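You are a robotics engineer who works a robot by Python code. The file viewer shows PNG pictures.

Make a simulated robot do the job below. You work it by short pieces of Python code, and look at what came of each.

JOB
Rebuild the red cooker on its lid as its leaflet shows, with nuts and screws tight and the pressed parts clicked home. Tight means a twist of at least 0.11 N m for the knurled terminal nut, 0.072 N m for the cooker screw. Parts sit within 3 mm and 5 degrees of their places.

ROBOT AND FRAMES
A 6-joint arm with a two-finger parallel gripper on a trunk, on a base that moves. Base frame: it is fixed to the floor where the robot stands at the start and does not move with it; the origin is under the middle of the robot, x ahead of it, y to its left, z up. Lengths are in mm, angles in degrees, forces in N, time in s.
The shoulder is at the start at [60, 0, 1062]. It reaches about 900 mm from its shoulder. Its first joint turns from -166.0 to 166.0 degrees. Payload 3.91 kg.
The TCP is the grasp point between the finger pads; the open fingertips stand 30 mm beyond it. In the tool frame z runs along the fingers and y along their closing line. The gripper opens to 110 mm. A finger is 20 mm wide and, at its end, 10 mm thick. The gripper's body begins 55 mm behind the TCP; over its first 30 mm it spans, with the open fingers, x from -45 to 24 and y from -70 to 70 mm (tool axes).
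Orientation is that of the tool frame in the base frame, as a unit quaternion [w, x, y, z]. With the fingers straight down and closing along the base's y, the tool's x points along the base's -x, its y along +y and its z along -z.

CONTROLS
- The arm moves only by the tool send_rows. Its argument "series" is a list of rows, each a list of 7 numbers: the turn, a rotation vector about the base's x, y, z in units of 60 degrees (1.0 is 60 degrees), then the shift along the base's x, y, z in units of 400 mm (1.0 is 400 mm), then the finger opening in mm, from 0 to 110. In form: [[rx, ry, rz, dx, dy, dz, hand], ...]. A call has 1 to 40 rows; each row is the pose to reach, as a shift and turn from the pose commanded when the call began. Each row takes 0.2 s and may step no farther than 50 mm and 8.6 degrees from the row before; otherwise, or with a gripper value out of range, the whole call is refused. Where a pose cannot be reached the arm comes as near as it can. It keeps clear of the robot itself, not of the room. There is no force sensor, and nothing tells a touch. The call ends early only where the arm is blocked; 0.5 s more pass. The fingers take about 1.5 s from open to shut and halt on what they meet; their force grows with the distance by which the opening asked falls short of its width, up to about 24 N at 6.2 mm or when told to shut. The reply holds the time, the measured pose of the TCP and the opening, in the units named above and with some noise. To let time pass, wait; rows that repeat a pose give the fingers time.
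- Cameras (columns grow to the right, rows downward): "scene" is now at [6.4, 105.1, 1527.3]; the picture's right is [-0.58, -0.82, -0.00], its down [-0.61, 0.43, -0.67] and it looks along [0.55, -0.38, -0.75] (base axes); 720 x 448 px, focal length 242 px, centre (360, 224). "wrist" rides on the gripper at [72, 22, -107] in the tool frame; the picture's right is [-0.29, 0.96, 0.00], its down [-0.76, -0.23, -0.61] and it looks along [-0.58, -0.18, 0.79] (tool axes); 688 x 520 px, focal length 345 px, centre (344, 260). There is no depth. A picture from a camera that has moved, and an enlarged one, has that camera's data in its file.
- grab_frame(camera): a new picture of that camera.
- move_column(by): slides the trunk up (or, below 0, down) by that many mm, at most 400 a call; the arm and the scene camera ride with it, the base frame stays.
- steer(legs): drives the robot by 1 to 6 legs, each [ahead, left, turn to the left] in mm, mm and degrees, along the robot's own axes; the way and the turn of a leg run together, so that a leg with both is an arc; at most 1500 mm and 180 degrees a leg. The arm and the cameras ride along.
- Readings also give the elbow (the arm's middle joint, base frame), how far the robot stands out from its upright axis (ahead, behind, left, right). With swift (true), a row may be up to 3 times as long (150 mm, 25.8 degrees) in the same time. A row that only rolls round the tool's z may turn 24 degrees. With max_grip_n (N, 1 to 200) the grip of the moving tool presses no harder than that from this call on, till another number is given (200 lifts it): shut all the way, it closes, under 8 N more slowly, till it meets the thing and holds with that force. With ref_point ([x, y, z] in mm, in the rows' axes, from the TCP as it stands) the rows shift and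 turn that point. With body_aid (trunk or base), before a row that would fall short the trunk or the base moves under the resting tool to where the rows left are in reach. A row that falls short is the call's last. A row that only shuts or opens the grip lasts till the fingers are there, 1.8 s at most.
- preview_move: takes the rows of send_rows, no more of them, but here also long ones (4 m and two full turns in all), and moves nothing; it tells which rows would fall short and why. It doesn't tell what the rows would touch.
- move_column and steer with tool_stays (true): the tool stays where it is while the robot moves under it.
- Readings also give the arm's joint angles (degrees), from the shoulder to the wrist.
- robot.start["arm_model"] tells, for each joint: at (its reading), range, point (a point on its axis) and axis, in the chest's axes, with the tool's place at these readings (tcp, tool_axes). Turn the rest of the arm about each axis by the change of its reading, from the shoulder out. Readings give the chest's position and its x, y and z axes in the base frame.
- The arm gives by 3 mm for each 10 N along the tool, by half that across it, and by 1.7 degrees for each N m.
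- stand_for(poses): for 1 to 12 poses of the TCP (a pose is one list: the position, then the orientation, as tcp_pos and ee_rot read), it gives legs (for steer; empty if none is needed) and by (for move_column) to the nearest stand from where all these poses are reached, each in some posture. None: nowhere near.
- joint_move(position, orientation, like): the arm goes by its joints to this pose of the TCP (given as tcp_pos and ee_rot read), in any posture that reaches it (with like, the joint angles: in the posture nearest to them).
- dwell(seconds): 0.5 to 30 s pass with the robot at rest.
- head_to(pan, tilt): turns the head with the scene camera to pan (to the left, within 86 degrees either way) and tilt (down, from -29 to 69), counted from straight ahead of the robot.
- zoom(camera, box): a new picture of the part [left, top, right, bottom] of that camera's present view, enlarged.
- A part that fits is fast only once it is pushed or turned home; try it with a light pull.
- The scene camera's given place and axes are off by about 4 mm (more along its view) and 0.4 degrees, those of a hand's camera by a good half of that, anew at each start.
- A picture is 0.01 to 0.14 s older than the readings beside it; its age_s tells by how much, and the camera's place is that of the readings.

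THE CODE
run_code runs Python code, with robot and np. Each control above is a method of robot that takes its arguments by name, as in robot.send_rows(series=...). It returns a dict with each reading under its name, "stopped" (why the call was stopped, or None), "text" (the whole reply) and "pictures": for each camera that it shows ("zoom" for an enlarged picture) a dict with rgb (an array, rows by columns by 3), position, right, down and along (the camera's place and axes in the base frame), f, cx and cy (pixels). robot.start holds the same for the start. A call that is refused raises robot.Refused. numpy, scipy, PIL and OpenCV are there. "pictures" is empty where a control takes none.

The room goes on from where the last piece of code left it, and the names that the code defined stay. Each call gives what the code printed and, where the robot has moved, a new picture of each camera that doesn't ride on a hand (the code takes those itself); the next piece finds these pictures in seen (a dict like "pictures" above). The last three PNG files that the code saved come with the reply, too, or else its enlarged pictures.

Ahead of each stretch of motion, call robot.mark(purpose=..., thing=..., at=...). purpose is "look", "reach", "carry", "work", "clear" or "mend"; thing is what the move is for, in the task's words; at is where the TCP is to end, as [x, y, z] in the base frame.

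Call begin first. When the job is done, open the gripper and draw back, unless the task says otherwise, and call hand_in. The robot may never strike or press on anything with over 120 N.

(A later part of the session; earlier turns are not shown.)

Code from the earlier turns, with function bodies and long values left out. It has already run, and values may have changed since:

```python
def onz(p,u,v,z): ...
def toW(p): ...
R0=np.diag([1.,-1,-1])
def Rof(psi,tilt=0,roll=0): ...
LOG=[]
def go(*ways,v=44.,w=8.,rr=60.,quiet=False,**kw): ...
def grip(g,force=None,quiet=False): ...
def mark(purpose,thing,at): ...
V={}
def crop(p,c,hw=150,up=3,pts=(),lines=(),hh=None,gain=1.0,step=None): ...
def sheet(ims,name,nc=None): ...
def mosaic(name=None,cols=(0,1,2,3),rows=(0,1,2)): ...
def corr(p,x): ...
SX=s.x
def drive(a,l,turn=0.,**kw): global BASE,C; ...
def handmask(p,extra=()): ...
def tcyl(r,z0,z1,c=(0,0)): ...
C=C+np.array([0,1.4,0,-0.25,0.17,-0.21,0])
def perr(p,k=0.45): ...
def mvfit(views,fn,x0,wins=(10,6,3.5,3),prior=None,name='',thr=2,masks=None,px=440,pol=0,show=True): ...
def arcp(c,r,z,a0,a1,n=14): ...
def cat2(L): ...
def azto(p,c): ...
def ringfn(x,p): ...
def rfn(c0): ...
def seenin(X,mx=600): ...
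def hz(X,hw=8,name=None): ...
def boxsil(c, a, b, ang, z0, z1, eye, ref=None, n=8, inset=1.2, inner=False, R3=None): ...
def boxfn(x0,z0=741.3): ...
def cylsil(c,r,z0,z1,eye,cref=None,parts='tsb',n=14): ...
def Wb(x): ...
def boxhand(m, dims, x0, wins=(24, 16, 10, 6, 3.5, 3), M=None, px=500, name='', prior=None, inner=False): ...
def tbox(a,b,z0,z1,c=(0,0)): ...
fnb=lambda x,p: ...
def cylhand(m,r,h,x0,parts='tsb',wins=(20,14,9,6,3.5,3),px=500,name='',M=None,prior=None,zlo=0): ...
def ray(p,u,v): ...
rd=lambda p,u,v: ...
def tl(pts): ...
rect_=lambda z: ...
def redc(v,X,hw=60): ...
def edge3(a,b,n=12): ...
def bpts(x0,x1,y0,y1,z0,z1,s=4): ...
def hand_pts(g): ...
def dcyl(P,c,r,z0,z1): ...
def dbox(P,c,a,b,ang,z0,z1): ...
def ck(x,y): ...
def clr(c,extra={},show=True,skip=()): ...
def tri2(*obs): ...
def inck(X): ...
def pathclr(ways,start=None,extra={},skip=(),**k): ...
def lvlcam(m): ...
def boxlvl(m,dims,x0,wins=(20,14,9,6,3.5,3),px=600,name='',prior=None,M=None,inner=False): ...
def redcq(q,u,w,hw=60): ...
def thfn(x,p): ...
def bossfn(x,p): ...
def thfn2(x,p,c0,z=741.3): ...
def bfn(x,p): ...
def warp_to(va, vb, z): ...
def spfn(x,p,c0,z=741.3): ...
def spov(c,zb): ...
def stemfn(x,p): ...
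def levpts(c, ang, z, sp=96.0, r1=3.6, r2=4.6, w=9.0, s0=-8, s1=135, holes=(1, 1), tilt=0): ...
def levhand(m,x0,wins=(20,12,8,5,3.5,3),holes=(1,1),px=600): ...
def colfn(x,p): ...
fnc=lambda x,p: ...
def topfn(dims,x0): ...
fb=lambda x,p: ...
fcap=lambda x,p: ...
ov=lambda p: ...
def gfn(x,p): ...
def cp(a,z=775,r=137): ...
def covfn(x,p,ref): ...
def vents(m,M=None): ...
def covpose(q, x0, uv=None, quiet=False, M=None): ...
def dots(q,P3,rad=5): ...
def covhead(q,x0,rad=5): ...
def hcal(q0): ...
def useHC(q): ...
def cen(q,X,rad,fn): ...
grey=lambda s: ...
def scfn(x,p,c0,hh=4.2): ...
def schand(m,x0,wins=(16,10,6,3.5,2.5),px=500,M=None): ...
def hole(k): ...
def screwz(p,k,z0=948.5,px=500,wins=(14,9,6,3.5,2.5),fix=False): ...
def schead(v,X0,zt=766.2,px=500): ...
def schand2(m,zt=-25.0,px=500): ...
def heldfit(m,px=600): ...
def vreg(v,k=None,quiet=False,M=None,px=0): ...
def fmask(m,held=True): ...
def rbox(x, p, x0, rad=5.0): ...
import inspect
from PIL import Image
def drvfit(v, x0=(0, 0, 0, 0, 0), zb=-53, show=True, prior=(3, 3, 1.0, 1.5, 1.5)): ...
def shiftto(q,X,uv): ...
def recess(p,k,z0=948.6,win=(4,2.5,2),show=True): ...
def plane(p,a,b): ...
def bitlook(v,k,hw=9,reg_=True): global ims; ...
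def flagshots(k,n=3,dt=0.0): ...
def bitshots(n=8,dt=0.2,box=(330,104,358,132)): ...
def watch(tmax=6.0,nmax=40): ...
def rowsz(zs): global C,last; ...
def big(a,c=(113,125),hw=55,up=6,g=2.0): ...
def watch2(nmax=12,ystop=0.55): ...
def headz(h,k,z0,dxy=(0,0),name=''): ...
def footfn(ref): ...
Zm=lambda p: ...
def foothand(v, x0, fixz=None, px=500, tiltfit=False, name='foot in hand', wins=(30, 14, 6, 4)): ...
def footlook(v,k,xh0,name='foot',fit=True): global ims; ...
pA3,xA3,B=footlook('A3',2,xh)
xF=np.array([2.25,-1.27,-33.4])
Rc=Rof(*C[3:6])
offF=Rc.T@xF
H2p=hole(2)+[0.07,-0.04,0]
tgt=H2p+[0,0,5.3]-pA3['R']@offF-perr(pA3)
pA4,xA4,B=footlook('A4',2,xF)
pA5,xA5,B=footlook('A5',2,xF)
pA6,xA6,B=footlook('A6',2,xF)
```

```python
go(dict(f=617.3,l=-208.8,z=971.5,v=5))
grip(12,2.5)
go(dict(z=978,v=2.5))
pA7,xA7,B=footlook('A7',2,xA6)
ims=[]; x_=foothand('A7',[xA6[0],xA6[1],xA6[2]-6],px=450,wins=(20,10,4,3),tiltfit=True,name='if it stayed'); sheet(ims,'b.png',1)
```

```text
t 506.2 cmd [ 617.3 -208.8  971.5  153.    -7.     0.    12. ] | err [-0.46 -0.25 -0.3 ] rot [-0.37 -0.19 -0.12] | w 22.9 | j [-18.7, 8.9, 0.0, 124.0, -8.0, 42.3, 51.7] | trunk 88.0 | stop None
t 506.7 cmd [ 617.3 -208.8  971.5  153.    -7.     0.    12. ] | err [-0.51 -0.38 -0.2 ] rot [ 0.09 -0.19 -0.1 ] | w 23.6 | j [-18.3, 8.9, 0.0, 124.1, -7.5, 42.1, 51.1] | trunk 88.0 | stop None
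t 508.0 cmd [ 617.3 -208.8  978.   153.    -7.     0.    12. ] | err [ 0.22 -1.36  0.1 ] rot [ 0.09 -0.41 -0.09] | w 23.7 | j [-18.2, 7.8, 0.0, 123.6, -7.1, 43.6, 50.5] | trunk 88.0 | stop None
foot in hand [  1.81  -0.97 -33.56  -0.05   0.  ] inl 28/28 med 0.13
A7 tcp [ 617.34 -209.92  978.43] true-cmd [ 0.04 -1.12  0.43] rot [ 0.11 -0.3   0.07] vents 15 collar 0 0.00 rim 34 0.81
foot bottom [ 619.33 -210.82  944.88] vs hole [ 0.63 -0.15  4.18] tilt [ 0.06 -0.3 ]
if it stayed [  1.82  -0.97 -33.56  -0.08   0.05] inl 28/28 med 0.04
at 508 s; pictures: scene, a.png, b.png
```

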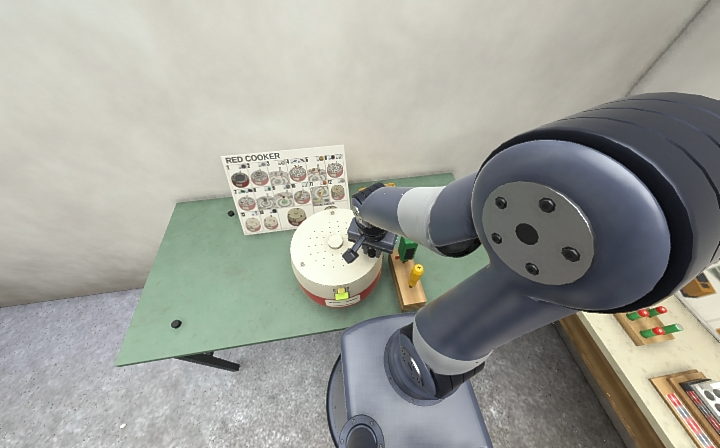

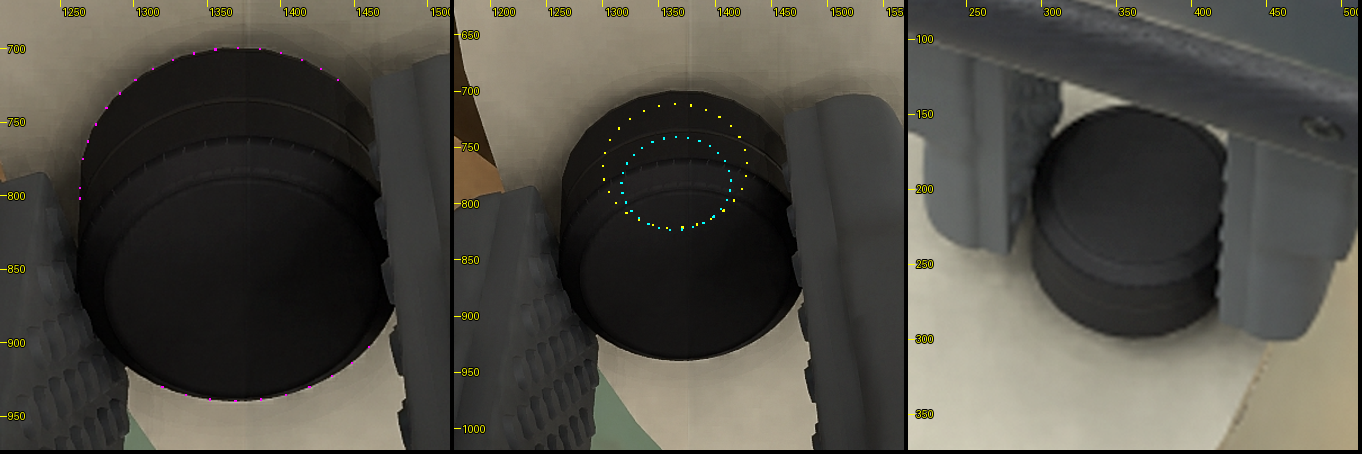

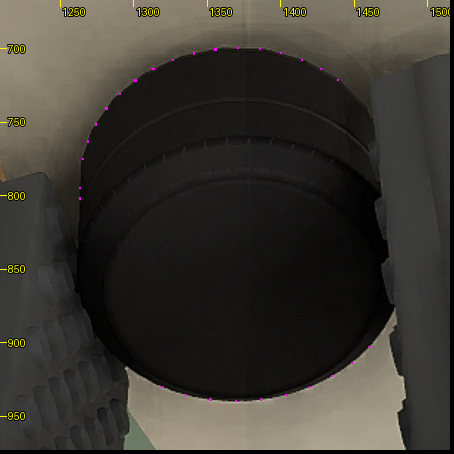

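```python
mark('work','rubber foot',[616.9,-208.8,973])
grip(12,200)
go(dict(f=617.0,l=-208.75,z=987,v=6),dict(z=980,v=5),rr=0.3)
pA8,xA8,B=footlook('A8',2,xA7)
```

```text
t 508.8 cmd [ 617.3 -208.8  978.   153.    -7.     0.    12. ] | err [ 0.35 -1.18 -0.3 ] rot [ 0.09 -0.41 -0.09] | w 23.0 | j [-18.2, 7.9, 0.0, 123.5, -7.1, 43.5, 50.6] | trunk 88.0 | stop None
t 510.0 cmd [ 617.   -208.75  980.    153.     -7.      0.     12.  ] | err [0.28 0.82 0.4 ] rot [ 0.08 -0.3   0.01] | w 23.0 | j [-18.6, 7.5, 0.0, 123.4, -7.1, 44.1, 50.9] | trunk 88.0 | stop None
foot in hand [  1.82  -0.98 -33.58  -0.09   0.04] inl 27/27 med 0.05
A8 tcp [ 616.75 -208.44  980.22] true-cmd [-0.25  0.31  0.22] rot [ 0.05 -0.26  0.07] vents 16 collar 0 0.00 rim 34 0.93
foot bottom [ 618.72 -209.39  946.65] vs hole [0.03 1.28 5.95] tilt [-0.04 -0.23]
at 510 s; pictures: scene, a.png
```

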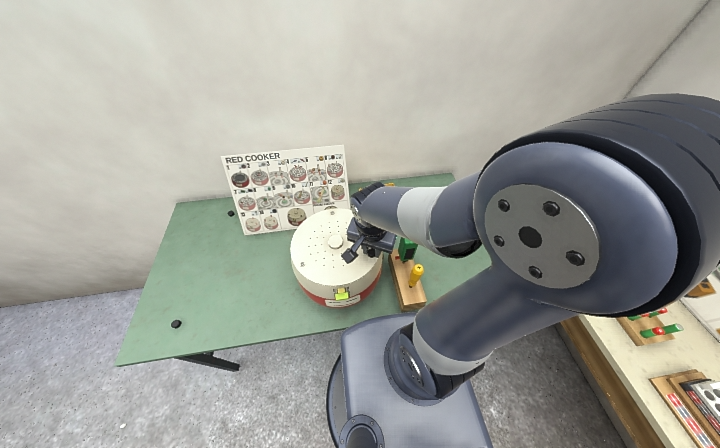

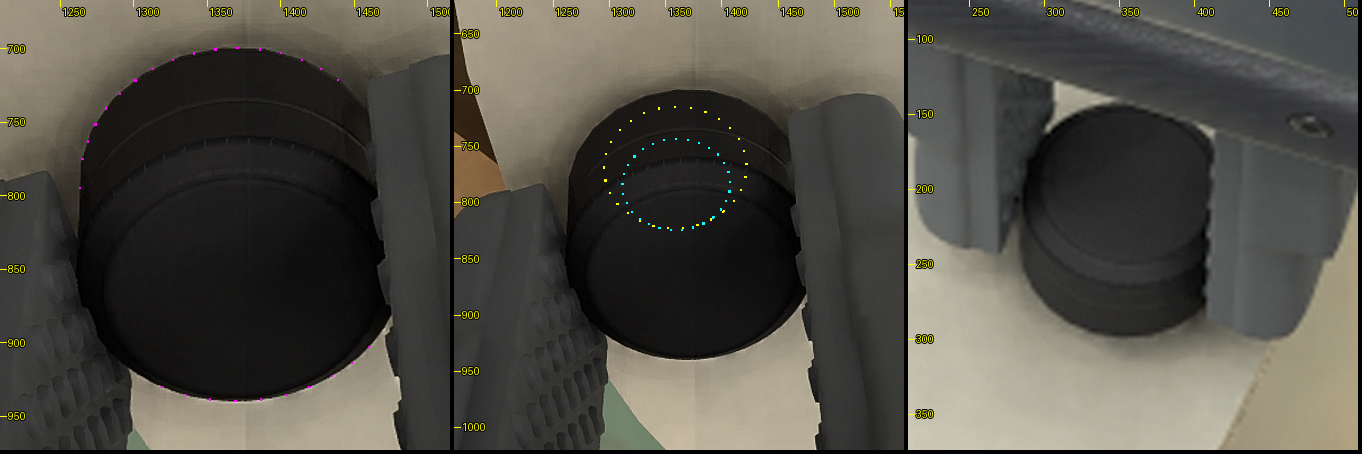

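```python
go(dict(f=617.1,l=-209.55,z=979,v=2),dict(z=971,v=2.2),rr=0.3)
pA9,xA9,B=footlook('A9',2,xA8)
```

```text
t 511.4 cmd [ 617.1  -209.55  971.    153.     -7.      0.     12.  ] | err [ 0.95 -0.34  2.8 ] rot [ 0.2  -0.41 -0.08] | w 23.0 | j [-18.1, 8.6, 0.0, 123.9, -7.2, 42.4, 50.6] | trunk 88.0 | stop None
foot in hand [  1.77  -0.96 -33.39   0.02   0.18] inl 27/27 med 0.02
A9 tcp [ 617.06 -209.94  973.83] true-cmd [-0.04 -0.39  2.83] rot [ 0.15 -0.31  0.06] vents 14 collar 0 0.00 rim 32 0.83
foot bottom [ 619.01 -210.81  940.45] vs hole [ 0.32 -0.14 -0.25] tilt [ 0.16 -0.13]
at 511 s; pictures: scene, a.png
```

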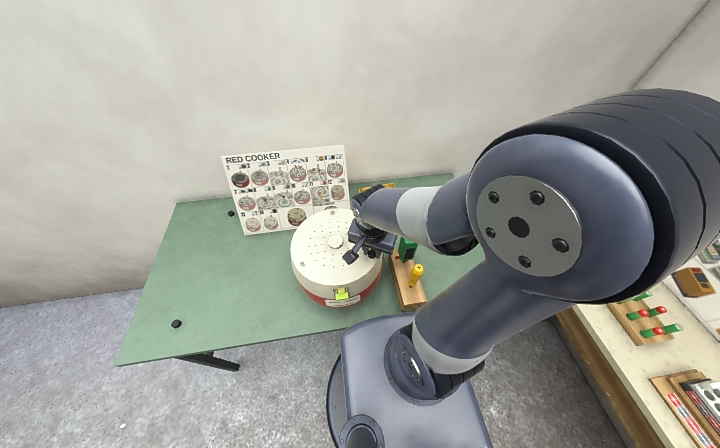

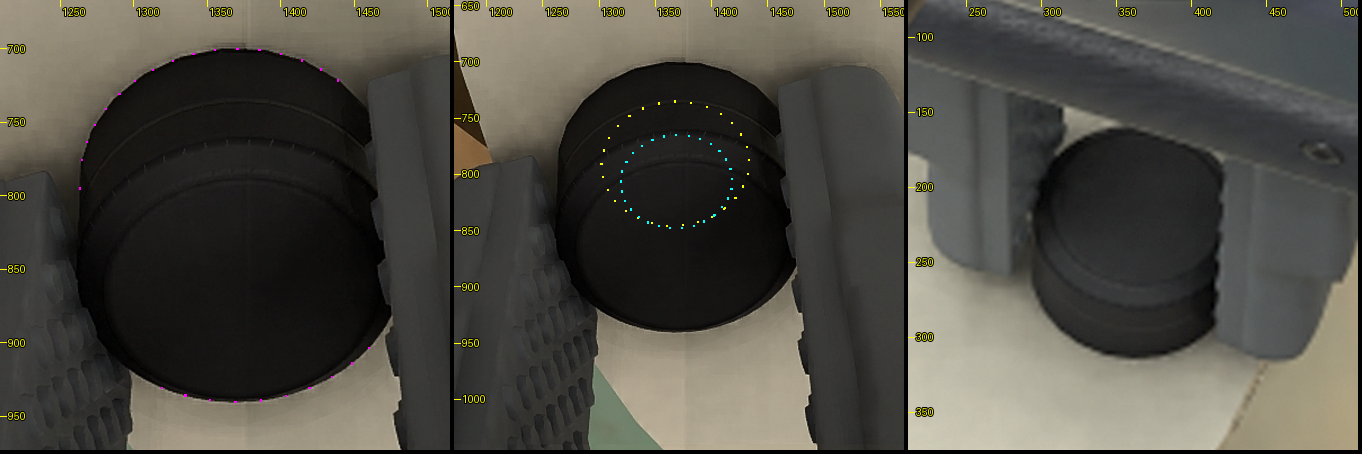

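```python
def tippress(k,cxy,cmdz=969.8,psi=None):
    psi=C[3] if psi is None else psi
    mark('work','rubber foot',[cxy[0],cxy[1],cmdz])
    grip(31,200)
    go(dict(f=cxy[0],l=cxy[1],z=991,tilt=0,psi=psi,v=10))
    grip(0,200)
    go(dict(z=984,v=4),dict(z=cmdz,v=3),rr=0.3)
def vreg2(v,k,z,M=None):
    m=V[v]; c0=m['C'].copy(); m['C']=np.r_[c0[:2],z,c0[3:]]
    try: p=vreg(v,k=k,M=M)
    finally: m['C']=c0
    return p
tippress(2,(619.1,-210.4))
mosaic('A10'); H=hole(2); ims=[]
p=vreg2('A10',2,984.0,M=handmask(V['A10'],[tcyl(14,-46,-28)])); print('force',(p['tcp'][2]+0.5-C[2])/0.3)
ims.append(crop(p,H+[0,0,12],hw=260,up=1.2,step=50,gain=1.4)); h=hz(H+[0,0,12],hw=14); ims.append(crop(h,H+[0,0,12],hw=150,up=2.08,step=50,gain=1.2)); sheet(ims,'a.png',2)
```

```text
t 512.0 cmd [ 617.1  -209.55  971.    153.     -7.      0.     31.  ] | err [-0.8   0.01 -0.7 ] rot [-0.26 -0.19 -0.11] | w 31.1 | j [-18.5, 9.1, 0.0, 124.1, -7.9, 42.1, 51.5] | trunk 88.0 | stop None
t 513.1 cmd [ 619.1 -210.4  991.   153.     0.     0.    31. ] | err [-0.06 -0.55  1.6 ] rot [-0.11 -0.23 -0.16] | w 30.7 | j [-14.1, 8.6, 0.0, 119.2, -0.1, 51.8, 41.6] | trunk 88.0 | stop None
t 513.9 cmd [ 619.1 -210.4  991.   153.     0.     0.     0. ] | err [0.07 0.07 1.3 ] rot [-0.11 -0.23 -0.16] | w 0.0 | j [-14.2, 8.7, 0.0, 119.2, -0.2, 51.8, 41.8] | trunk 88.0 | stop None
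t 515.7 cmd [ 619.1 -210.4  969.8  153.     0.     0.     0. ] | err [ 1.33 -1.3  13.8 ] rot [-0.   -0.34 -0.  ] | w 0.0 | j [-14.2, 10.1, 0.0, 119.7, -0.1, 49.9, 41.7] | trunk 88.0 | stop None
A10 tcp [ 619.47 -211.17  983.49] true-cmd [ 0.37 -0.77 -0.51] rot [-0.11 -0.5   0.06] vents 19 collar 0 0.00 rim 22 1.05
force 47.29115922535054
at 516 s; pictures: scene, a.png
```

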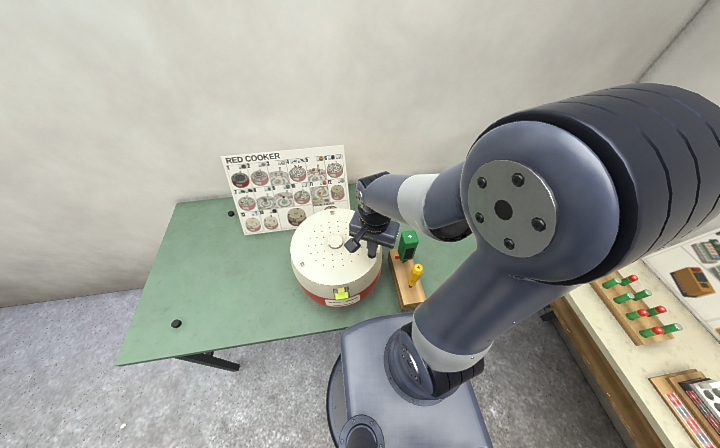

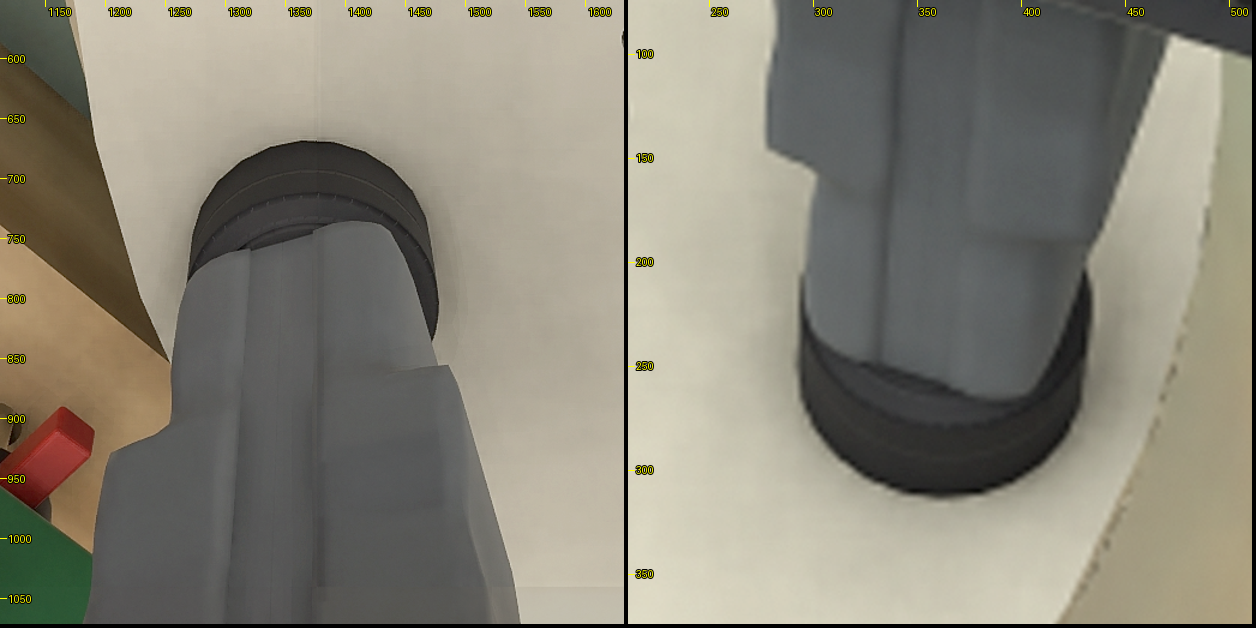

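```python
def pulltest(k,cxy,v,force=2.5):
    mark('work','rubber foot',[cxy[0],cxy[1],980])
    go(dict(z=989,v=8))
    grip(31,200)
    go(dict(f=cxy[0],l=cxy[1],z=973.5,v=6))
    grip(12,force)
    go(dict(z=979.5,v=2.5))
    return footlook(v,k,[0,0,-36.5])
pA11,xA11,B=pulltest(2,(619.1,-210.4),'A11')
```

```text
t 516.8 cmd [ 619.1 -210.4  989.   153.     0.     0.     0. ] | err [1.76 0.94 0.9 ] rot [-0.   -0.11 -0.  ] | w 0.0 | j [-14.3, 9.1, 0.0, 119.2, 0.0, 51.7, 41.7] | trunk 88.0 | stop None
t 517.6 cmd [ 619.1 -210.4  989.   153.     0.     0.    31. ] | err [-0.72 -1.23 -0.6 ] rot [-0.   -0.11 -0.  ] | w 31.0 | j [-14.3, 9.0, 0.0, 119.4, 0.0, 51.6, 41.7] | trunk 88.0 | stop None
t 519.0 cmd [ 619.1 -210.4  973.5  153.     0.     0.    31. ] | err [-0.01 -0.64 -0.4 ] rot [-0.   -0.11 -0.  ] | w 31.0 | j [-14.4, 11.3, 0.0, 120.4, 0.0, 48.2, 41.8] | trunk 88.0 | stop None
t 520.4 cmd [ 619.1 -210.4  973.5  153.     0.     0.    12. ] | err [-0.15 -0.82 -0.7 ] rot [ 0.11 -0.   -0.  ] | w 23.3 | j [-14.3, 11.4, 0.0, 120.4, 0.2, 48.2, 41.5] | trunk 88.0 | stop None
t 521.5 cmd [ 619.1 -210.4  979.5  153.     0.     0.    12. ] | err [ 0.79 -0.46 -0.1 ] rot [ 0.23 -0.   -0.1 ] | w 23.4 | j [-14.1, 10.4, 0.0, 120.1, 0.3, 49.5, 41.3] | trunk 88.0 | stop None
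foot in hand [ -1.51   1.64 -28.82   0.09  -6.51] inl 21/23 med 0.46
A11 tcp [ 618.55 -210.32  979.31] true-cmd [-0.55  0.08 -0.19] rot [0.16 0.02 0.11] vents 17 collar 0 0.00 rim 34 0.93
foot bottom [ 617.02 -208.61  950.49] vs hole [-1.67  2.06  9.79] tilt [ 0.25 -6.49]
at 522 s; pictures: scene, a.png
```

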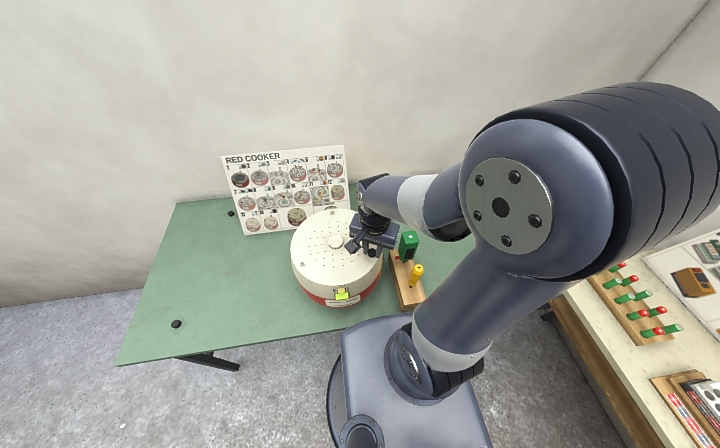

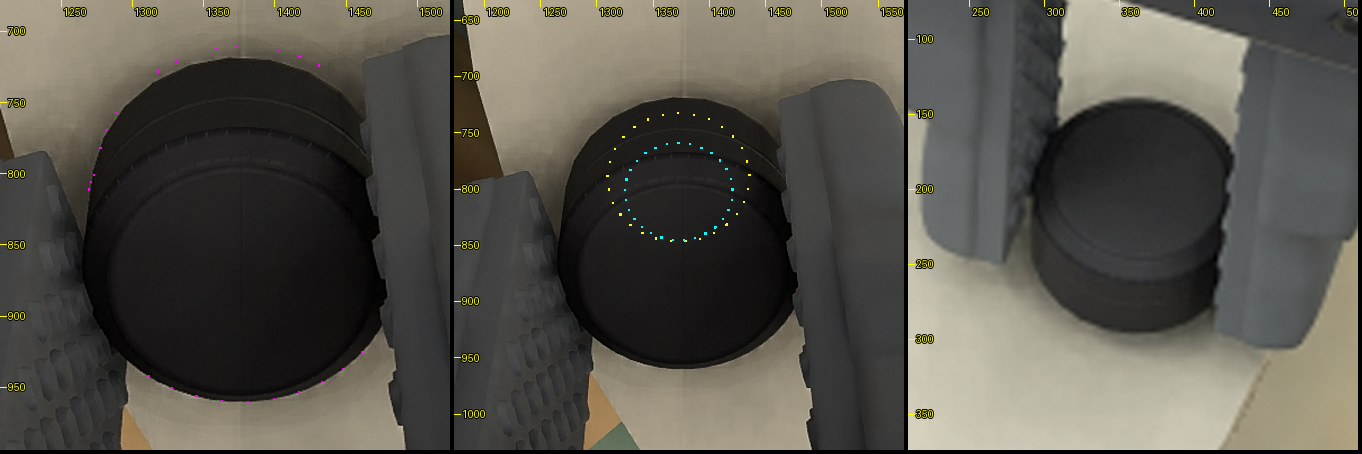

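```python
ims=[]
x_=foothand('A11',[0,0,-32.6],px=450,wins=(8,5,4,3),tiltfit=True); sheet(ims,'a.png',1)
for i,e in enumerate(LOG):
    if 95<=i<=215: print(i,e[5],np.round(e[0],1).tolist(),'dz %.1f'%(e[1][2]-e[0][2]),'w',e[3])
```

```text
6 w 18.6
101 214.1 [727.6, -136.7, 930.7, 33.0, 0.0, 0.0, 8.0] dz -0.9 w 18.6
102 214.6 [727.6, -136.7, 930.8, 33.0, 0.0, 0.0, 27.0] dz -0.7 w 27.1
103 218.6 [727.6, -136.7, 931.2, 368.0, 0.0, 0.0, 27.0] dz -0.4 w 27.1
104 219.3 [727.6, -136.7, 931.7, 368.0, 0.0, 0.0, 8.0] dz -0.7 w 19.5
105 223.5 [727.6, -136.7, 931.0, 33.0, 0.0, 0.0, 8.0] dz 0.3 w 19.5
106 224.1 [727.6, -136.7, 931.0, 33.0, 0.0, 0.0, 24.0] dz -0.1 w 24.0
107 225.0 [727.6, -136.7, 935.8, 33.0, 0.0, 0.0, 24.0] dz -1.4 w 24.0
108 229.0 [727.5, -136.7, 929.7, 368.0, 0.0, 0.0, 10.5] dz 3.1 w 11.1
109 233.3 [727.5, -136.7, 929.0, 33.0, 0.0, 0.0, 10.5] dz 3.7 w 10.8
110 236.1 [727.4, -136.5, 925.5, 149.0, 0.0, 0.0, 28.0] dz 0.0 w 27.9
111 236.7 [727.4, -136.5, 925.5, 149.0, 0.0, 0.0, 8.0] dz -0.3 w 18.7
112 238.0 [727.4, -136.5, 925.5, 130.0, 0.0, 0.0, 8.0] dz -0.3 w 18.8
113 239.3 [727.4, -136.5, 925.5, 114.0, 0.0, 0.0, 8.0] dz -0.3 w 18.7
114 239.9 [727.4, -136.5, 925.5, 114.0, 0.0, 0.0, 28.0] dz -0.6 w 27.9
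115 241.0 [727.4, -136.5, 975.0, 114.0, 0.0, 0.0, 28.0] dz -1.6 w 27.9
116 244.8 [884.2, -466.0, 815.0, 132.5, 0.0, 0.0, 28.0] dz 1.2 w 27.9
117 245.9 [885.5, -465.9, 777.5, 132.8, 0.0, 0.0, 22.0] dz 0.9 w 22.3
118 246.5 [885.0, -466.4, 777.5, 132.8, 0.0, 0.0, 14.0] dz -0.4 w 14.3
119 247.1 [885.0, -466.4, 777.5, 132.8, 0.0, 0.0, 0.0] dz -0.2 w 8.8
120 251.5 [675.1, -9.5, 940.0, 180.8, 0.0, 0.0, 0.0] dz -0.9 w 8.8
121 252.5 [675.8, -10.4, 924.8, 180.6, 0.0, 0.0, 0.0] dz -2.2 w 8.8
122 253.4 [675.1, -9.1, 920.3, 180.5, 0.0, 0.0, 0.0] dz 0.2 w 8.8
123 254.6 [675.3, -9.2, 912.0, 180.5, 0.0, 0.0, 0.0] dz 5.3 w 8.8
124 255.6 [675.3, -9.2, 919.6, 180.5, 0.0, 0.0, 0.0] dz -2.3 w 8.8
125 256.3 [675.3, -9.2, 918.6, 180.5, 0.0, 0.0, 20.0] dz 0.7 w 20.1
126 259.5 [604.0, 340.0, 815.0, 210.0, 0.0, 0.0, 32.0] dz 0.9 w 31.4
127 260.8 [603.0, 337.9, 777.0, 210.0, 0.0, 0.0, 28.0] dz 2.0 w 28.3
128 261.3 [603.0, 337.9, 777.0, 210.0, 0.0, 0.0, 0.0] dz 2.3 w 16.6
129 265.5 [678.3, -218.8, 938.0, 210.0, 0.0, 0.0, 0.0] dz -1.2 w 16.5
130 266.9 [678.1, -218.9, 920.0, 210.0, 0.0, 0.0, 0.0] dz 0.5 w 16.5
131 268.0 [678.0, -218.9, 912.0, 210.0, 0.0, 0.0, 0.0] dz 6.2 w 16.5
132 268.9 [678.0, -218.9, 920.5, 210.0, 0.0, 0.0, 0.0] dz -2.3 w 16.5
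133 270.1 [678.0, -218.9, 919.3, 210.0, 0.0, 0.0, 27.0] dz -0.6 w 26.6
134 273.7 [894.8, -253.0, 818.0, 137.0, 0.0, 0.0, 27.0] dz -0.1 w 26.6
135 274.9 [894.2, -252.7, 777.7, 136.6, 0.0, 0.0, 22.0] dz 0.6 w 22.2
136 275.7 [895.0, -251.8, 777.7, 136.6, 0.0, 0.0, 16.0] dz -0.3 w 16.3
137 276.3 [895.0, -251.8, 777.7, 136.6, 0.0, 0.0, 0.0] dz -0.3 w 11.0
138 280.3 [575.5, -65.1, 940.0, 90.8, 0.0, 0.0, 0.0] dz -0.3 w 11.0
139 281.8 [576.0, -65.1, 920.6, 90.6, 0.0, 0.0, 0.0] dz 1.0 w 11.0
140 283.0 [575.8, -64.8, 912.3, 90.6, 0.0, 0.0, 0.0] dz 6.4 w 11.0
141 283.9 [575.8, -64.8, 920.3, 90.6, 0.0, 0.0, 0.0] dz -1.5 w 11.0
142 284.7 [575.8, -64.8, 919.0, 90.6, 0.0, 0.0, 20.0] dz -0.5 w 20.0
143 290.7 [686.0, 85.4, 816.6, 279.5, 24.0, 0.0, 42.0] dz -1.3 w 41.5
144 291.8 [689.3, 67.3, 778.5, 279.5, 24.0, 0.0, 38.0] dz -0.7 w 38.3
145 292.6 [689.3, 67.3, 778.5, 279.5, 24.0, 0.0, 0.0] dz -0.6 w 27.3
146 296.7 [586.9, -165.5, 940.0, 180.8, 24.0, 0.0, 0.0] dz -1.2 w 27.3
147 297.8 [587.3, -165.7, 920.6, 180.7, 24.0, 0.0, 0.0] dz 1.8 w 27.3
148 298.9 [586.0, -165.9, 920.6, 180.6, 24.0, 0.0, 0.0] dz 0.4 w 27.3
149 300.0 [585.6, -165.8, 912.8, 180.6, 24.0, 0.0, 0.0] dz 6.3 w 27.3
150 300.9 [586.9, -165.6, 920.4, 180.6, 24.0, 0.0, 0.0] dz -1.3 w 27.3
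151 301.6 [586.9, -165.6, 919.0, 180.6, 24.0, 0.0, 35.0] dz -0.2 w 34.9
152 306.1 [950.0, -518.0, 845.0, 170.0, 0.0, 0.0, 50.0] dz 0.2 w 49.5
153 307.3 [951.3, -518.0, 793.3, 170.0, 0.0, 0.0, 46.0] dz 1.0 w 46.3
154 307.9 [951.3, -518.0, 793.3, 170.0, 0.0, 0.0, 0.0] dz 1.3 w 34.5
155 312.3 [671.9, -114.8, 953.0, 181.0, 0.0, 0.0, 0.0] dz 1.1 w 34.3
156 313.5 [671.4, -115.3, 938.0, 181.0, 0.0, 0.0, 0.0] dz 0.7 w 34.3
157 315.2 [671.7, -114.8, 916.0, 181.0, 0.0, 0.0, 0.0] dz 3.6 w 34.3
158 315.8 [671.7, -115.2, 913.5, 181.0, 0.0, 0.0, 0.0] dz 6.1 w 34.3
159 316.9 [671.7, -115.2, 921.9, 181.0, 0.0, 0.0, 0.0] dz -0.5 w 34.3
160 318.4 [671.8, -114.8, 937.5, 181.0, 0.0, 0.0, 0.0] dz 0.2 w 34.3
161 320.0 [671.8, -114.8, 910.8, 181.0, 0.0, 0.0, 0.0] dz 9.2 w 34.3
162 321.3 [671.8, -114.8, 919.7, 181.0, 0.0, 0.0, 45.0] dz 0.8 w 44.5
163 324.1 [696.4, 167.4, 812.0, 181.0, 0.0, 0.0, 30.0] dz -0.2 w 30.2
164 325.9 [695.4, 167.6, 773.5, 181.0, 0.0, 0.0, 24.0] dz 1.2 w 24.1
165 326.6 [695.4, 167.6, 773.5, 181.0, 0.0, 0.0, 0.0] dz 0.5 w 14.7
166 329.6 [671.8, -114.7, 970.0, 181.0, 0.0, 0.0, 0.0] dz -1.1 w 14.6
167 330.9 [672.8, -114.0, 955.5, 181.0, 0.0, 0.0, 0.0] dz -1.2 w 14.6
168 332.6 [672.4, -114.5, 931.6, 181.0, 0.0, 0.0, 0.0] dz 1.5 w 14.6
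169 333.2 [672.4, -114.5, 933.4, 181.0, 0.0, 0.0, 25.0] dz -1.3 w 24.4
170 336.8 [575.2, 169.3, 822.0, 86.6, 0.0, 0.0, 32.0] dz -1.7 w 31.4
171 338.5 [574.7, 166.8, 773.5, 86.4, 0.0, 0.0, 27.0] dz -1.2 w 27.0
172 339.0 [573.3, 166.9, 773.5, 86.4, 0.0, 0.0, 22.0] dz -0.6 w 21.9
173 339.6 [573.3, 166.9, 773.5, 86.4, 0.0, 0.0, 0.0] dz -0.5 w 17.5
174 343.2 [615.1, -115.3, 969.0, 180.8, 0.0, 0.0, 0.0] dz 1.5 w 17.5
175 344.7 [615.2, -115.7, 954.5, 180.7, 0.0, 0.0, 0.0] dz -1.4 w 17.5
176 346.0 [615.2, -115.2, 941.7, 180.7, 0.0, 0.0, 0.0] dz 1.5 w 17.5
177 346.6 [615.2, -115.2, 943.8, 180.7, 0.0, 0.0, 27.0] dz -1.1 w 26.3
178 349.6 [635.9, 191.6, 812.0, 180.7, 0.0, 0.0, 28.0] dz -0.2 w 27.5
179 350.7 [635.0, 191.1, 774.0, 180.7, 0.0, 0.0, 24.0] dz -0.9 w 24.0
180 351.3 [635.0, 191.1, 774.0, 180.7, 0.0, 0.0, 0.0] dz -0.8 w 14.8
181 354.3 [576.6, -115.7, 969.0, 180.7, 0.0, 0.0, 0.0] dz 0.5 w 14.8
182 355.2 [577.8, -115.6, 963.2, 180.7, 0.0, 0.0, 0.0] dz 1.5 w 14.8
183 356.1 [577.0, -115.4, 957.3, 180.7, 0.0, 0.0, 0.0] dz 1.1 w 14.8
184 357.4 [576.8, -115.5, 948.0, 180.7, 0.0, 0.0, 0.0] dz 4.5 w 14.9
185 358.6 [576.8, -115.5, 955.7, 180.7, 0.0, 0.0, 0.0] dz 0.7 w 14.8
186 359.7 [576.8, -115.6, 957.0, 180.7, 0.0, 0.0, 0.0] dz 0.4 w 14.8
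187 361.1 [576.8, -115.6, 945.0, 180.7, 0.0, 0.0, 0.0] dz 5.3 w 15.2
188 361.8 [576.8, -115.6, 950.8, 180.7, 0.0, 0.0, 0.0] dz -0.5 w 15.0
189 362.3 [576.8, -115.6, 950.8, 180.7, 0.0, 0.0, 0.0] dz -0.6 w 15.5
190 363.7 [576.8, -115.6, 954.0, 180.7, 0.0, 0.0, 0.0] dz 1.9 w 15.7
191 364.9 [576.4, -115.8, 970.0, 180.7, 0.0, 0.0, 22.0] dz 0.5 w 21.7
192 365.9 [576.5, -115.8, 961.0, 180.7, 0.0, 0.0, 0.0] dz 2.8 w 0.0
193 367.0 [576.5, -115.8, 950.7, 180.7, 0.0, 0.0, 0.0] dz 12.9 w 0.0
194 368.2 [576.6, -115.7, 954.0, 180.7, 0.0, 0.0, 22.0] dz 0.4 w 22.0
195 369.0 [576.6, -115.7, 954.0, 180.7, 0.0, 0.0, 0.0] dz 0.2 w 16.0
196 370.0 [576.6, -115.7, 957.0, 180.7, 0.0, 0.0, 0.0] dz -0.5 w 16.2
197 371.0 [576.6, -115.7, 960.0, 180.7, 0.0, 0.0, 0.0] dz -1.8 w 16.2
198 371.8 [576.6, -115.7, 975.0, 180.7, 0.0, 0.0, 22.0] dz -0.8 w 21.8
199 373.5 [672.6, -114.5, 958.0, 180.7, 0.0, 0.0, 0.0] dz 0.5 w 0.0
200 374.6 [672.6, -114.5, 946.0, 180.7, 0.0, 0.0, 0.0] dz 11.5 w 0.0
201 375.1 [672.6, -114.5, 943.0, 180.7, 0.0, 0.0, 0.0] dz 14.5 w 0.0
202 379.1 [668.0, -526.0, 900.0, 225.0, 0.0, 0.0, 60.0] dz -0.2 w 59.2
203 380.2 [669.4, -528.2, 846.2, 225.0, 0.0, 0.0, 55.0] dz -0.4 w 55.2
204 381.4 [669.4, -528.2, 846.2, 225.0, 0.0, 0.0, 0.0] dz -0.6 w 43.6
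205 383.9 [669.4, -528.2, 1095.0, 225.0, 0.0, 0.0, 0.0] dz -0.9 w 43.6
206 388.1 [672.4, -114.3, 1046.0, 134.8, 0.0, 0.0, 0.0] dz 1.0 w 43.6
207 389.7 [672.2, -114.1, 1008.0, 134.6, 0.0, 0.0, 0.0] dz 0.4 w 43.6
208 391.5 [672.1, -114.0, 978.0, 134.6, 0.0, 0.0, 0.0] dz -0.6 w 43.6
209 392.9 [672.0, -113.8, 969.0, 134.8, 0.0, 0.0, 0.0] dz 2.2 w 43.5
210 393.9 [671.6, -114.1, 969.0, 135.0, 0.0, 0.0, 0.0] dz 2.1 w 43.4
211 394.8 [671.6, -114.1, 961.5, 135.0, 0.0, 0.0, 0.0] dz 9.6 w 43.4
212 395.8 [671.6, -114.1, 971.5, 135.0, 0.0, 0.0, 54.0] dz 0.5 w 54.4
213 399.0 [903.3, -320.2, 822.0, 135.0, 0.0, 0.0, 20.0] dz -2.1 w 20.2
214 400.0 [901.3, -320.6, 791.3, 135.0, 0.0, 0.0, 17.0] dz -0.7 w 17.4
215 401.0 [902.3, -321.6, 792.1, 135.0, 0.0, 0.0, 13.0] dz -0.6 w 13.2
at 522 s; pictures: a.png
```

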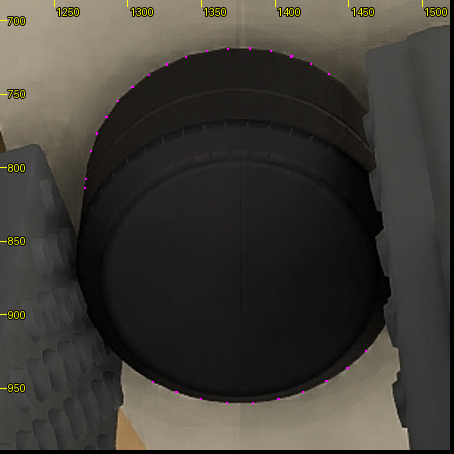

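```python
print(x_)
mark('work','rubber foot',[619.0,-210.4,968])
grip(12,200)
go(dict(z=994,v=9),dict(f=619.2,l=-210.5,z=979.3,v=7),rr=0.3)
pA12,xA12,B=footlook('A12',2,x_)
```

```text
[  0.52  -0.31 -32.72   0.01  -0.09]
t 522.1 cmd [ 619.1 -210.4  979.5  153.     0.     0.    12. ] | err [ 0.84 -0.99 -0.3 ] rot [ 0.11 -0.   -0.1 ] | w 22.8 | j [-14.0, 10.4, 0.0, 120.1, 0.3, 49.4, 41.2] | trunk 88.0 | stop None
t 523.6 cmd [ 619.2 -210.5  979.3  153.     0.     0.    12. ] | err [ 1.05 -0.85  0.  ] rot [ 0.11 -0.   -0.1 ] | w 22.8 | j [-13.9, 10.5, 0.0, 120.0, 0.3, 49.5, 41.1] | trunk 88.0 | stop None
foot in hand [  0.53  -0.3  -32.75   0.01  -0.14] inl 25/25 med 0.24
A12 tcp [ 619.29 -211.18  979.06] true-cmd [ 0.09 -0.68 -0.24] rot [0.12 0.06 0.1 ] vents 17 collar 0 0.00 rim 35 0.79
foot bottom [ 619.79 -211.41  946.32] vs hole [ 1.09 -0.75  5.62] tilt [ 0.13 -0.07]
at 524 s; pictures: scene, a.png
```

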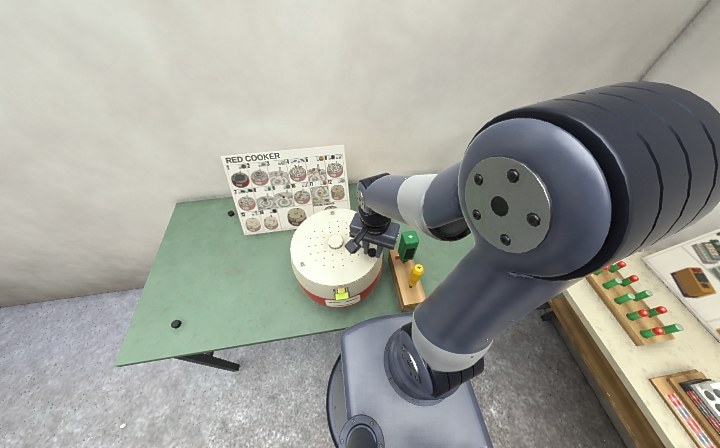

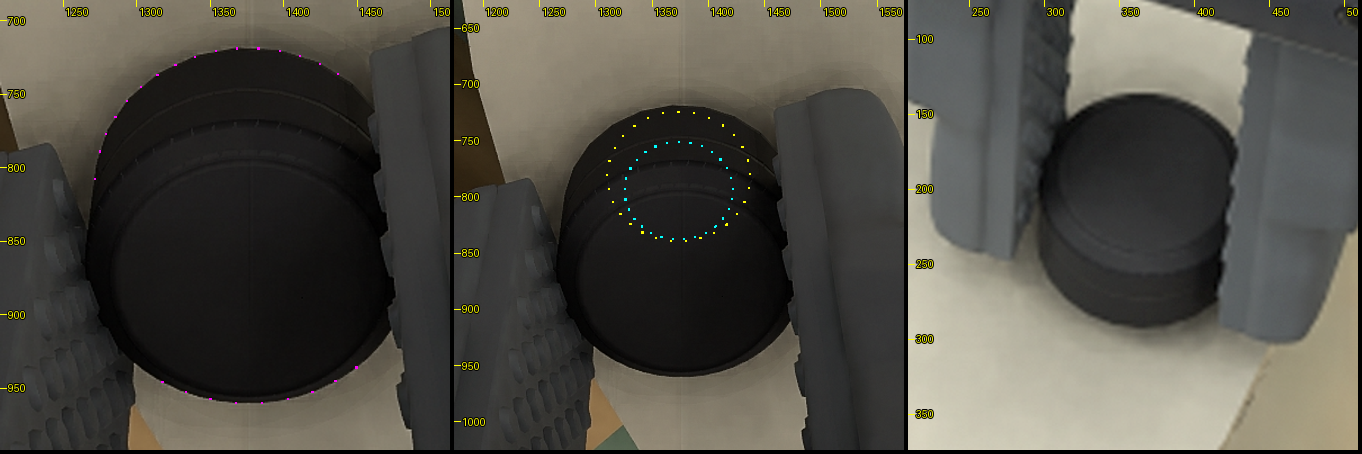

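```python
def quick(v,k,xprev,zguess):
    global ims
    ims=[]; mosaic(v); m=V[v]
    x=foothand(v,xprev[:3],px=450,wins=(8,5,4,3),name=' in hand')
    Rc=Rof(*m['C'][3:6]); hull=np.array([R0@Rc.T@np.array([x[0]+13.5*np.cos(t),x[1]+13.5*np.sin(t),x[2]+z_]) for t in np.linspace(0,6.28,24) for z_ in (-1,14.5)])
    c0=m['C'].copy(); m['C']=np.r_[c0[:2],zguess,c0[3:]]
    try: p=vreg(v,k=k,M=handmask(m,[hull]),quiet=True)
    finally: m['C']=c0
    B=p['tcp']+p['R']@Rc.T@x[:3]
    print(v,'cmd z %.1f true-cmd'%C[2],np.round(p['tcp']-C[:3],2),'foot vs hole',np.round(B-hole(k),2)); return p,x,B
go(dict(f=618.55,l=-210.05,z=978.3,v=2),dict(z=966.8,v=2.5),rr=0.3)
p,x,B=quick('A13',2,xA12,973.2); zs=p['tcp'][2]; B0=B.copy()
for i,dz in enumerate((0.6,1.5,2.4)):
    go(dict(z=round(zs+dz+0.3,2),v=4),quiet=True)
    p,x,B=quick('A%d'%(14+i),2,x,zs+0.3)
    if B[2]-B0[2]>0.6 or C[2]-p['tcp'][2]>2.2: break
```

```text
t 525.1 cmd [ 618.55 -210.05  966.8   153.      0.      0.     12.  ] | err [ 0.31 -0.32  7.2 ] rot [ 0.23 -0.23 -0.1 ] | w 22.8 | j [-14.2, 11.4, 0.0, 120.5, 0.1, 47.9, 41.4] | trunk 88.0 | stop None
 in hand [  0.5   -0.31 -32.67  -0.    -0.  ] inl 25/25 med 0.25
A13 cmd z 966.8 true-cmd [-0.24 -0.44  6.37] foot vs hole [ 0.2  -0.11 -0.2 ]
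 in hand [  0.48  -0.31 -32.64  -0.     0.  ] inl 25/25 med 0.24
A14 cmd z 974.1 true-cmd [-0.2  -0.42 -0.9 ] foot vs hole [ 0.2  -0.11 -0.17]
 in hand [  0.48  -0.31 -32.64  -0.    -0.  ] inl 25/25 med 0.24
A15 cmd z 975.0 true-cmd [-0.19 -0.39 -1.77] foot vs hole [ 0.19 -0.11 -0.13]
 in hand [  0.48  -0.31 -32.66  -0.    -0.  ] inl 25/25 med 0.24
A16 cmd z 975.9 true-cmd [-0.17 -0.4  -2.69] foot vs hole [ 0.2  -0.11 -0.18]
at 527 s; pictures: scene, 3430_zoom.png, 3431_zoom.png, 3432_zoom.png
```

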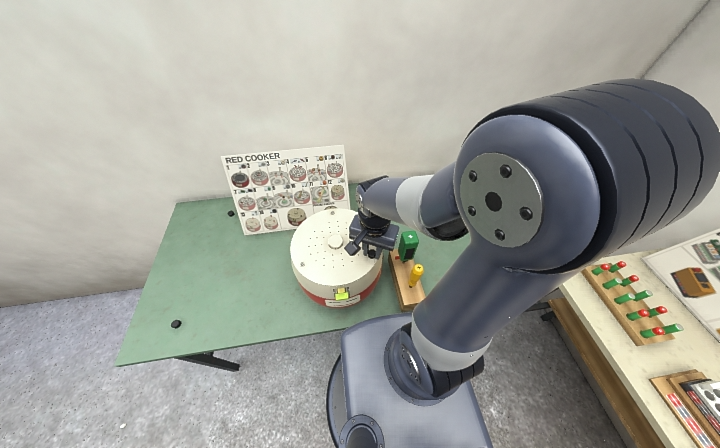

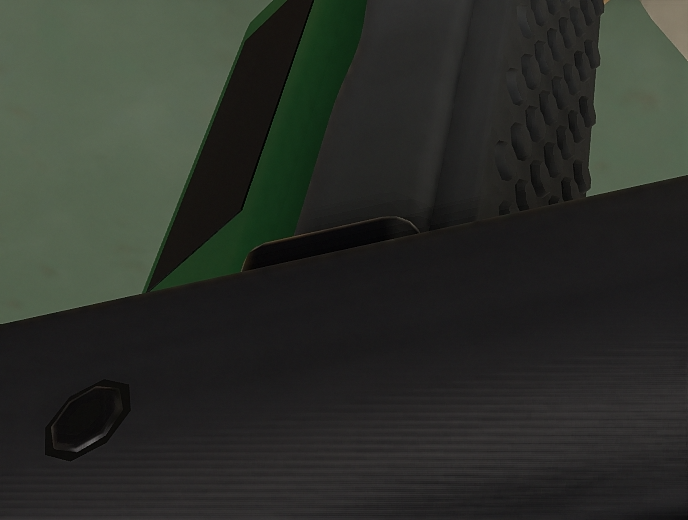

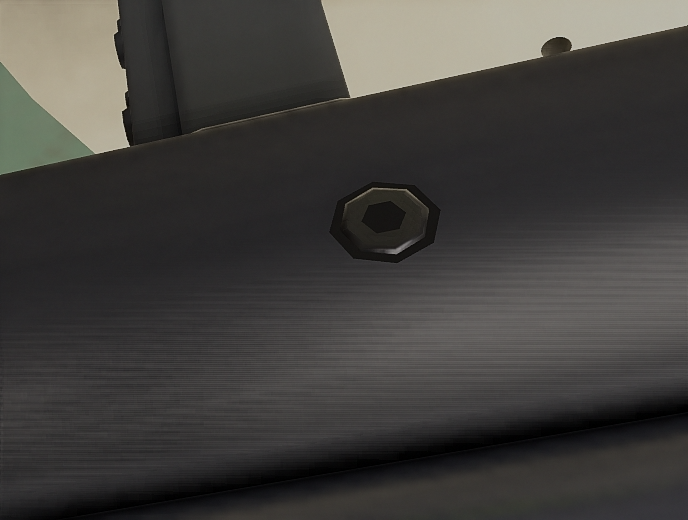

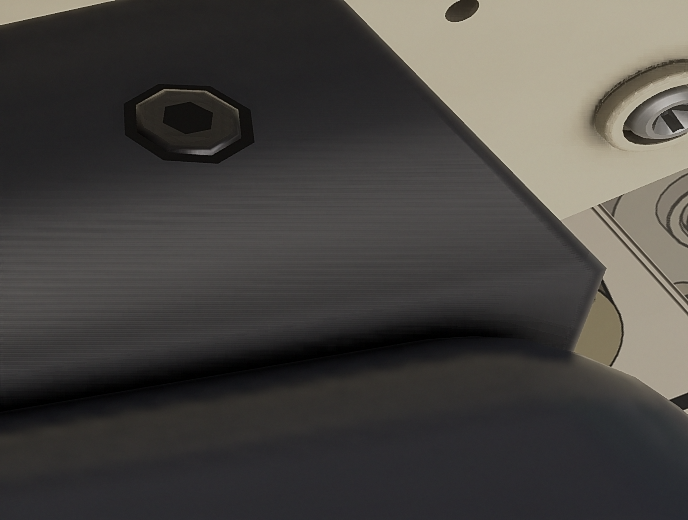

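```python
mark('clear','rubber foot',[618.6,-210,1030])
go(dict(z=973.2,v=4))
grip(36,200)
go(dict(z=995,v=12),dict(z=1030,v=24))
H=hole(2); h=hz(H+[0,0,7],hw=12); ims=[]
xf_=mvfit([h],footfn(H[:2]),[H[0]+1,H[1]-0.8,12,13.35,940.7],wins=(10,6,3),name='foot on cover',masks=[Zm(h)],prior=[50,50,0.01,0.01,0.01],px=500)
sheet(ims,'a.png',1)
g=corr(toW(robot.grab_frame(camera='scene')['pictures']['scene']),SX)
Image.fromarray(g['rgb']).resize((1440,896),Image.LANCZOS).save('scene.png')
for uv in ((116.5,365),(200,352.5),(300,337),(340,330.5)): print(np.round(onz(g,uv[0],uv[1],741.3),1))
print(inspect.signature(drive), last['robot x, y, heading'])
```

```text
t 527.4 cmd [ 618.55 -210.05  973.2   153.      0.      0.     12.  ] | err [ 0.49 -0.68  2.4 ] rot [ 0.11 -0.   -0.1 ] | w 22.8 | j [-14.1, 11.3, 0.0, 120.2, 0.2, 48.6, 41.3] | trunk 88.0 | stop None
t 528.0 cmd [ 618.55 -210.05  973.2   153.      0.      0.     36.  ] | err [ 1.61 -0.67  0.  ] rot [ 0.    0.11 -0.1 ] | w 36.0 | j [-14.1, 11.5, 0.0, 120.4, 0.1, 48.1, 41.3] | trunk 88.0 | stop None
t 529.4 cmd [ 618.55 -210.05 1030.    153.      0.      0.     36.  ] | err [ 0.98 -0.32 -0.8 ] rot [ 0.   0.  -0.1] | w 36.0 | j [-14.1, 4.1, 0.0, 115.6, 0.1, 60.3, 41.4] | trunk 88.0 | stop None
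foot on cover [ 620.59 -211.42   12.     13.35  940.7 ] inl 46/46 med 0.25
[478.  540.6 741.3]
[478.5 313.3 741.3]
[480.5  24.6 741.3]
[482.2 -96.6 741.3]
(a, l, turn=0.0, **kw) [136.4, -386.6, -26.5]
at 529 s; pictures: scene, a.png, scene.png
```

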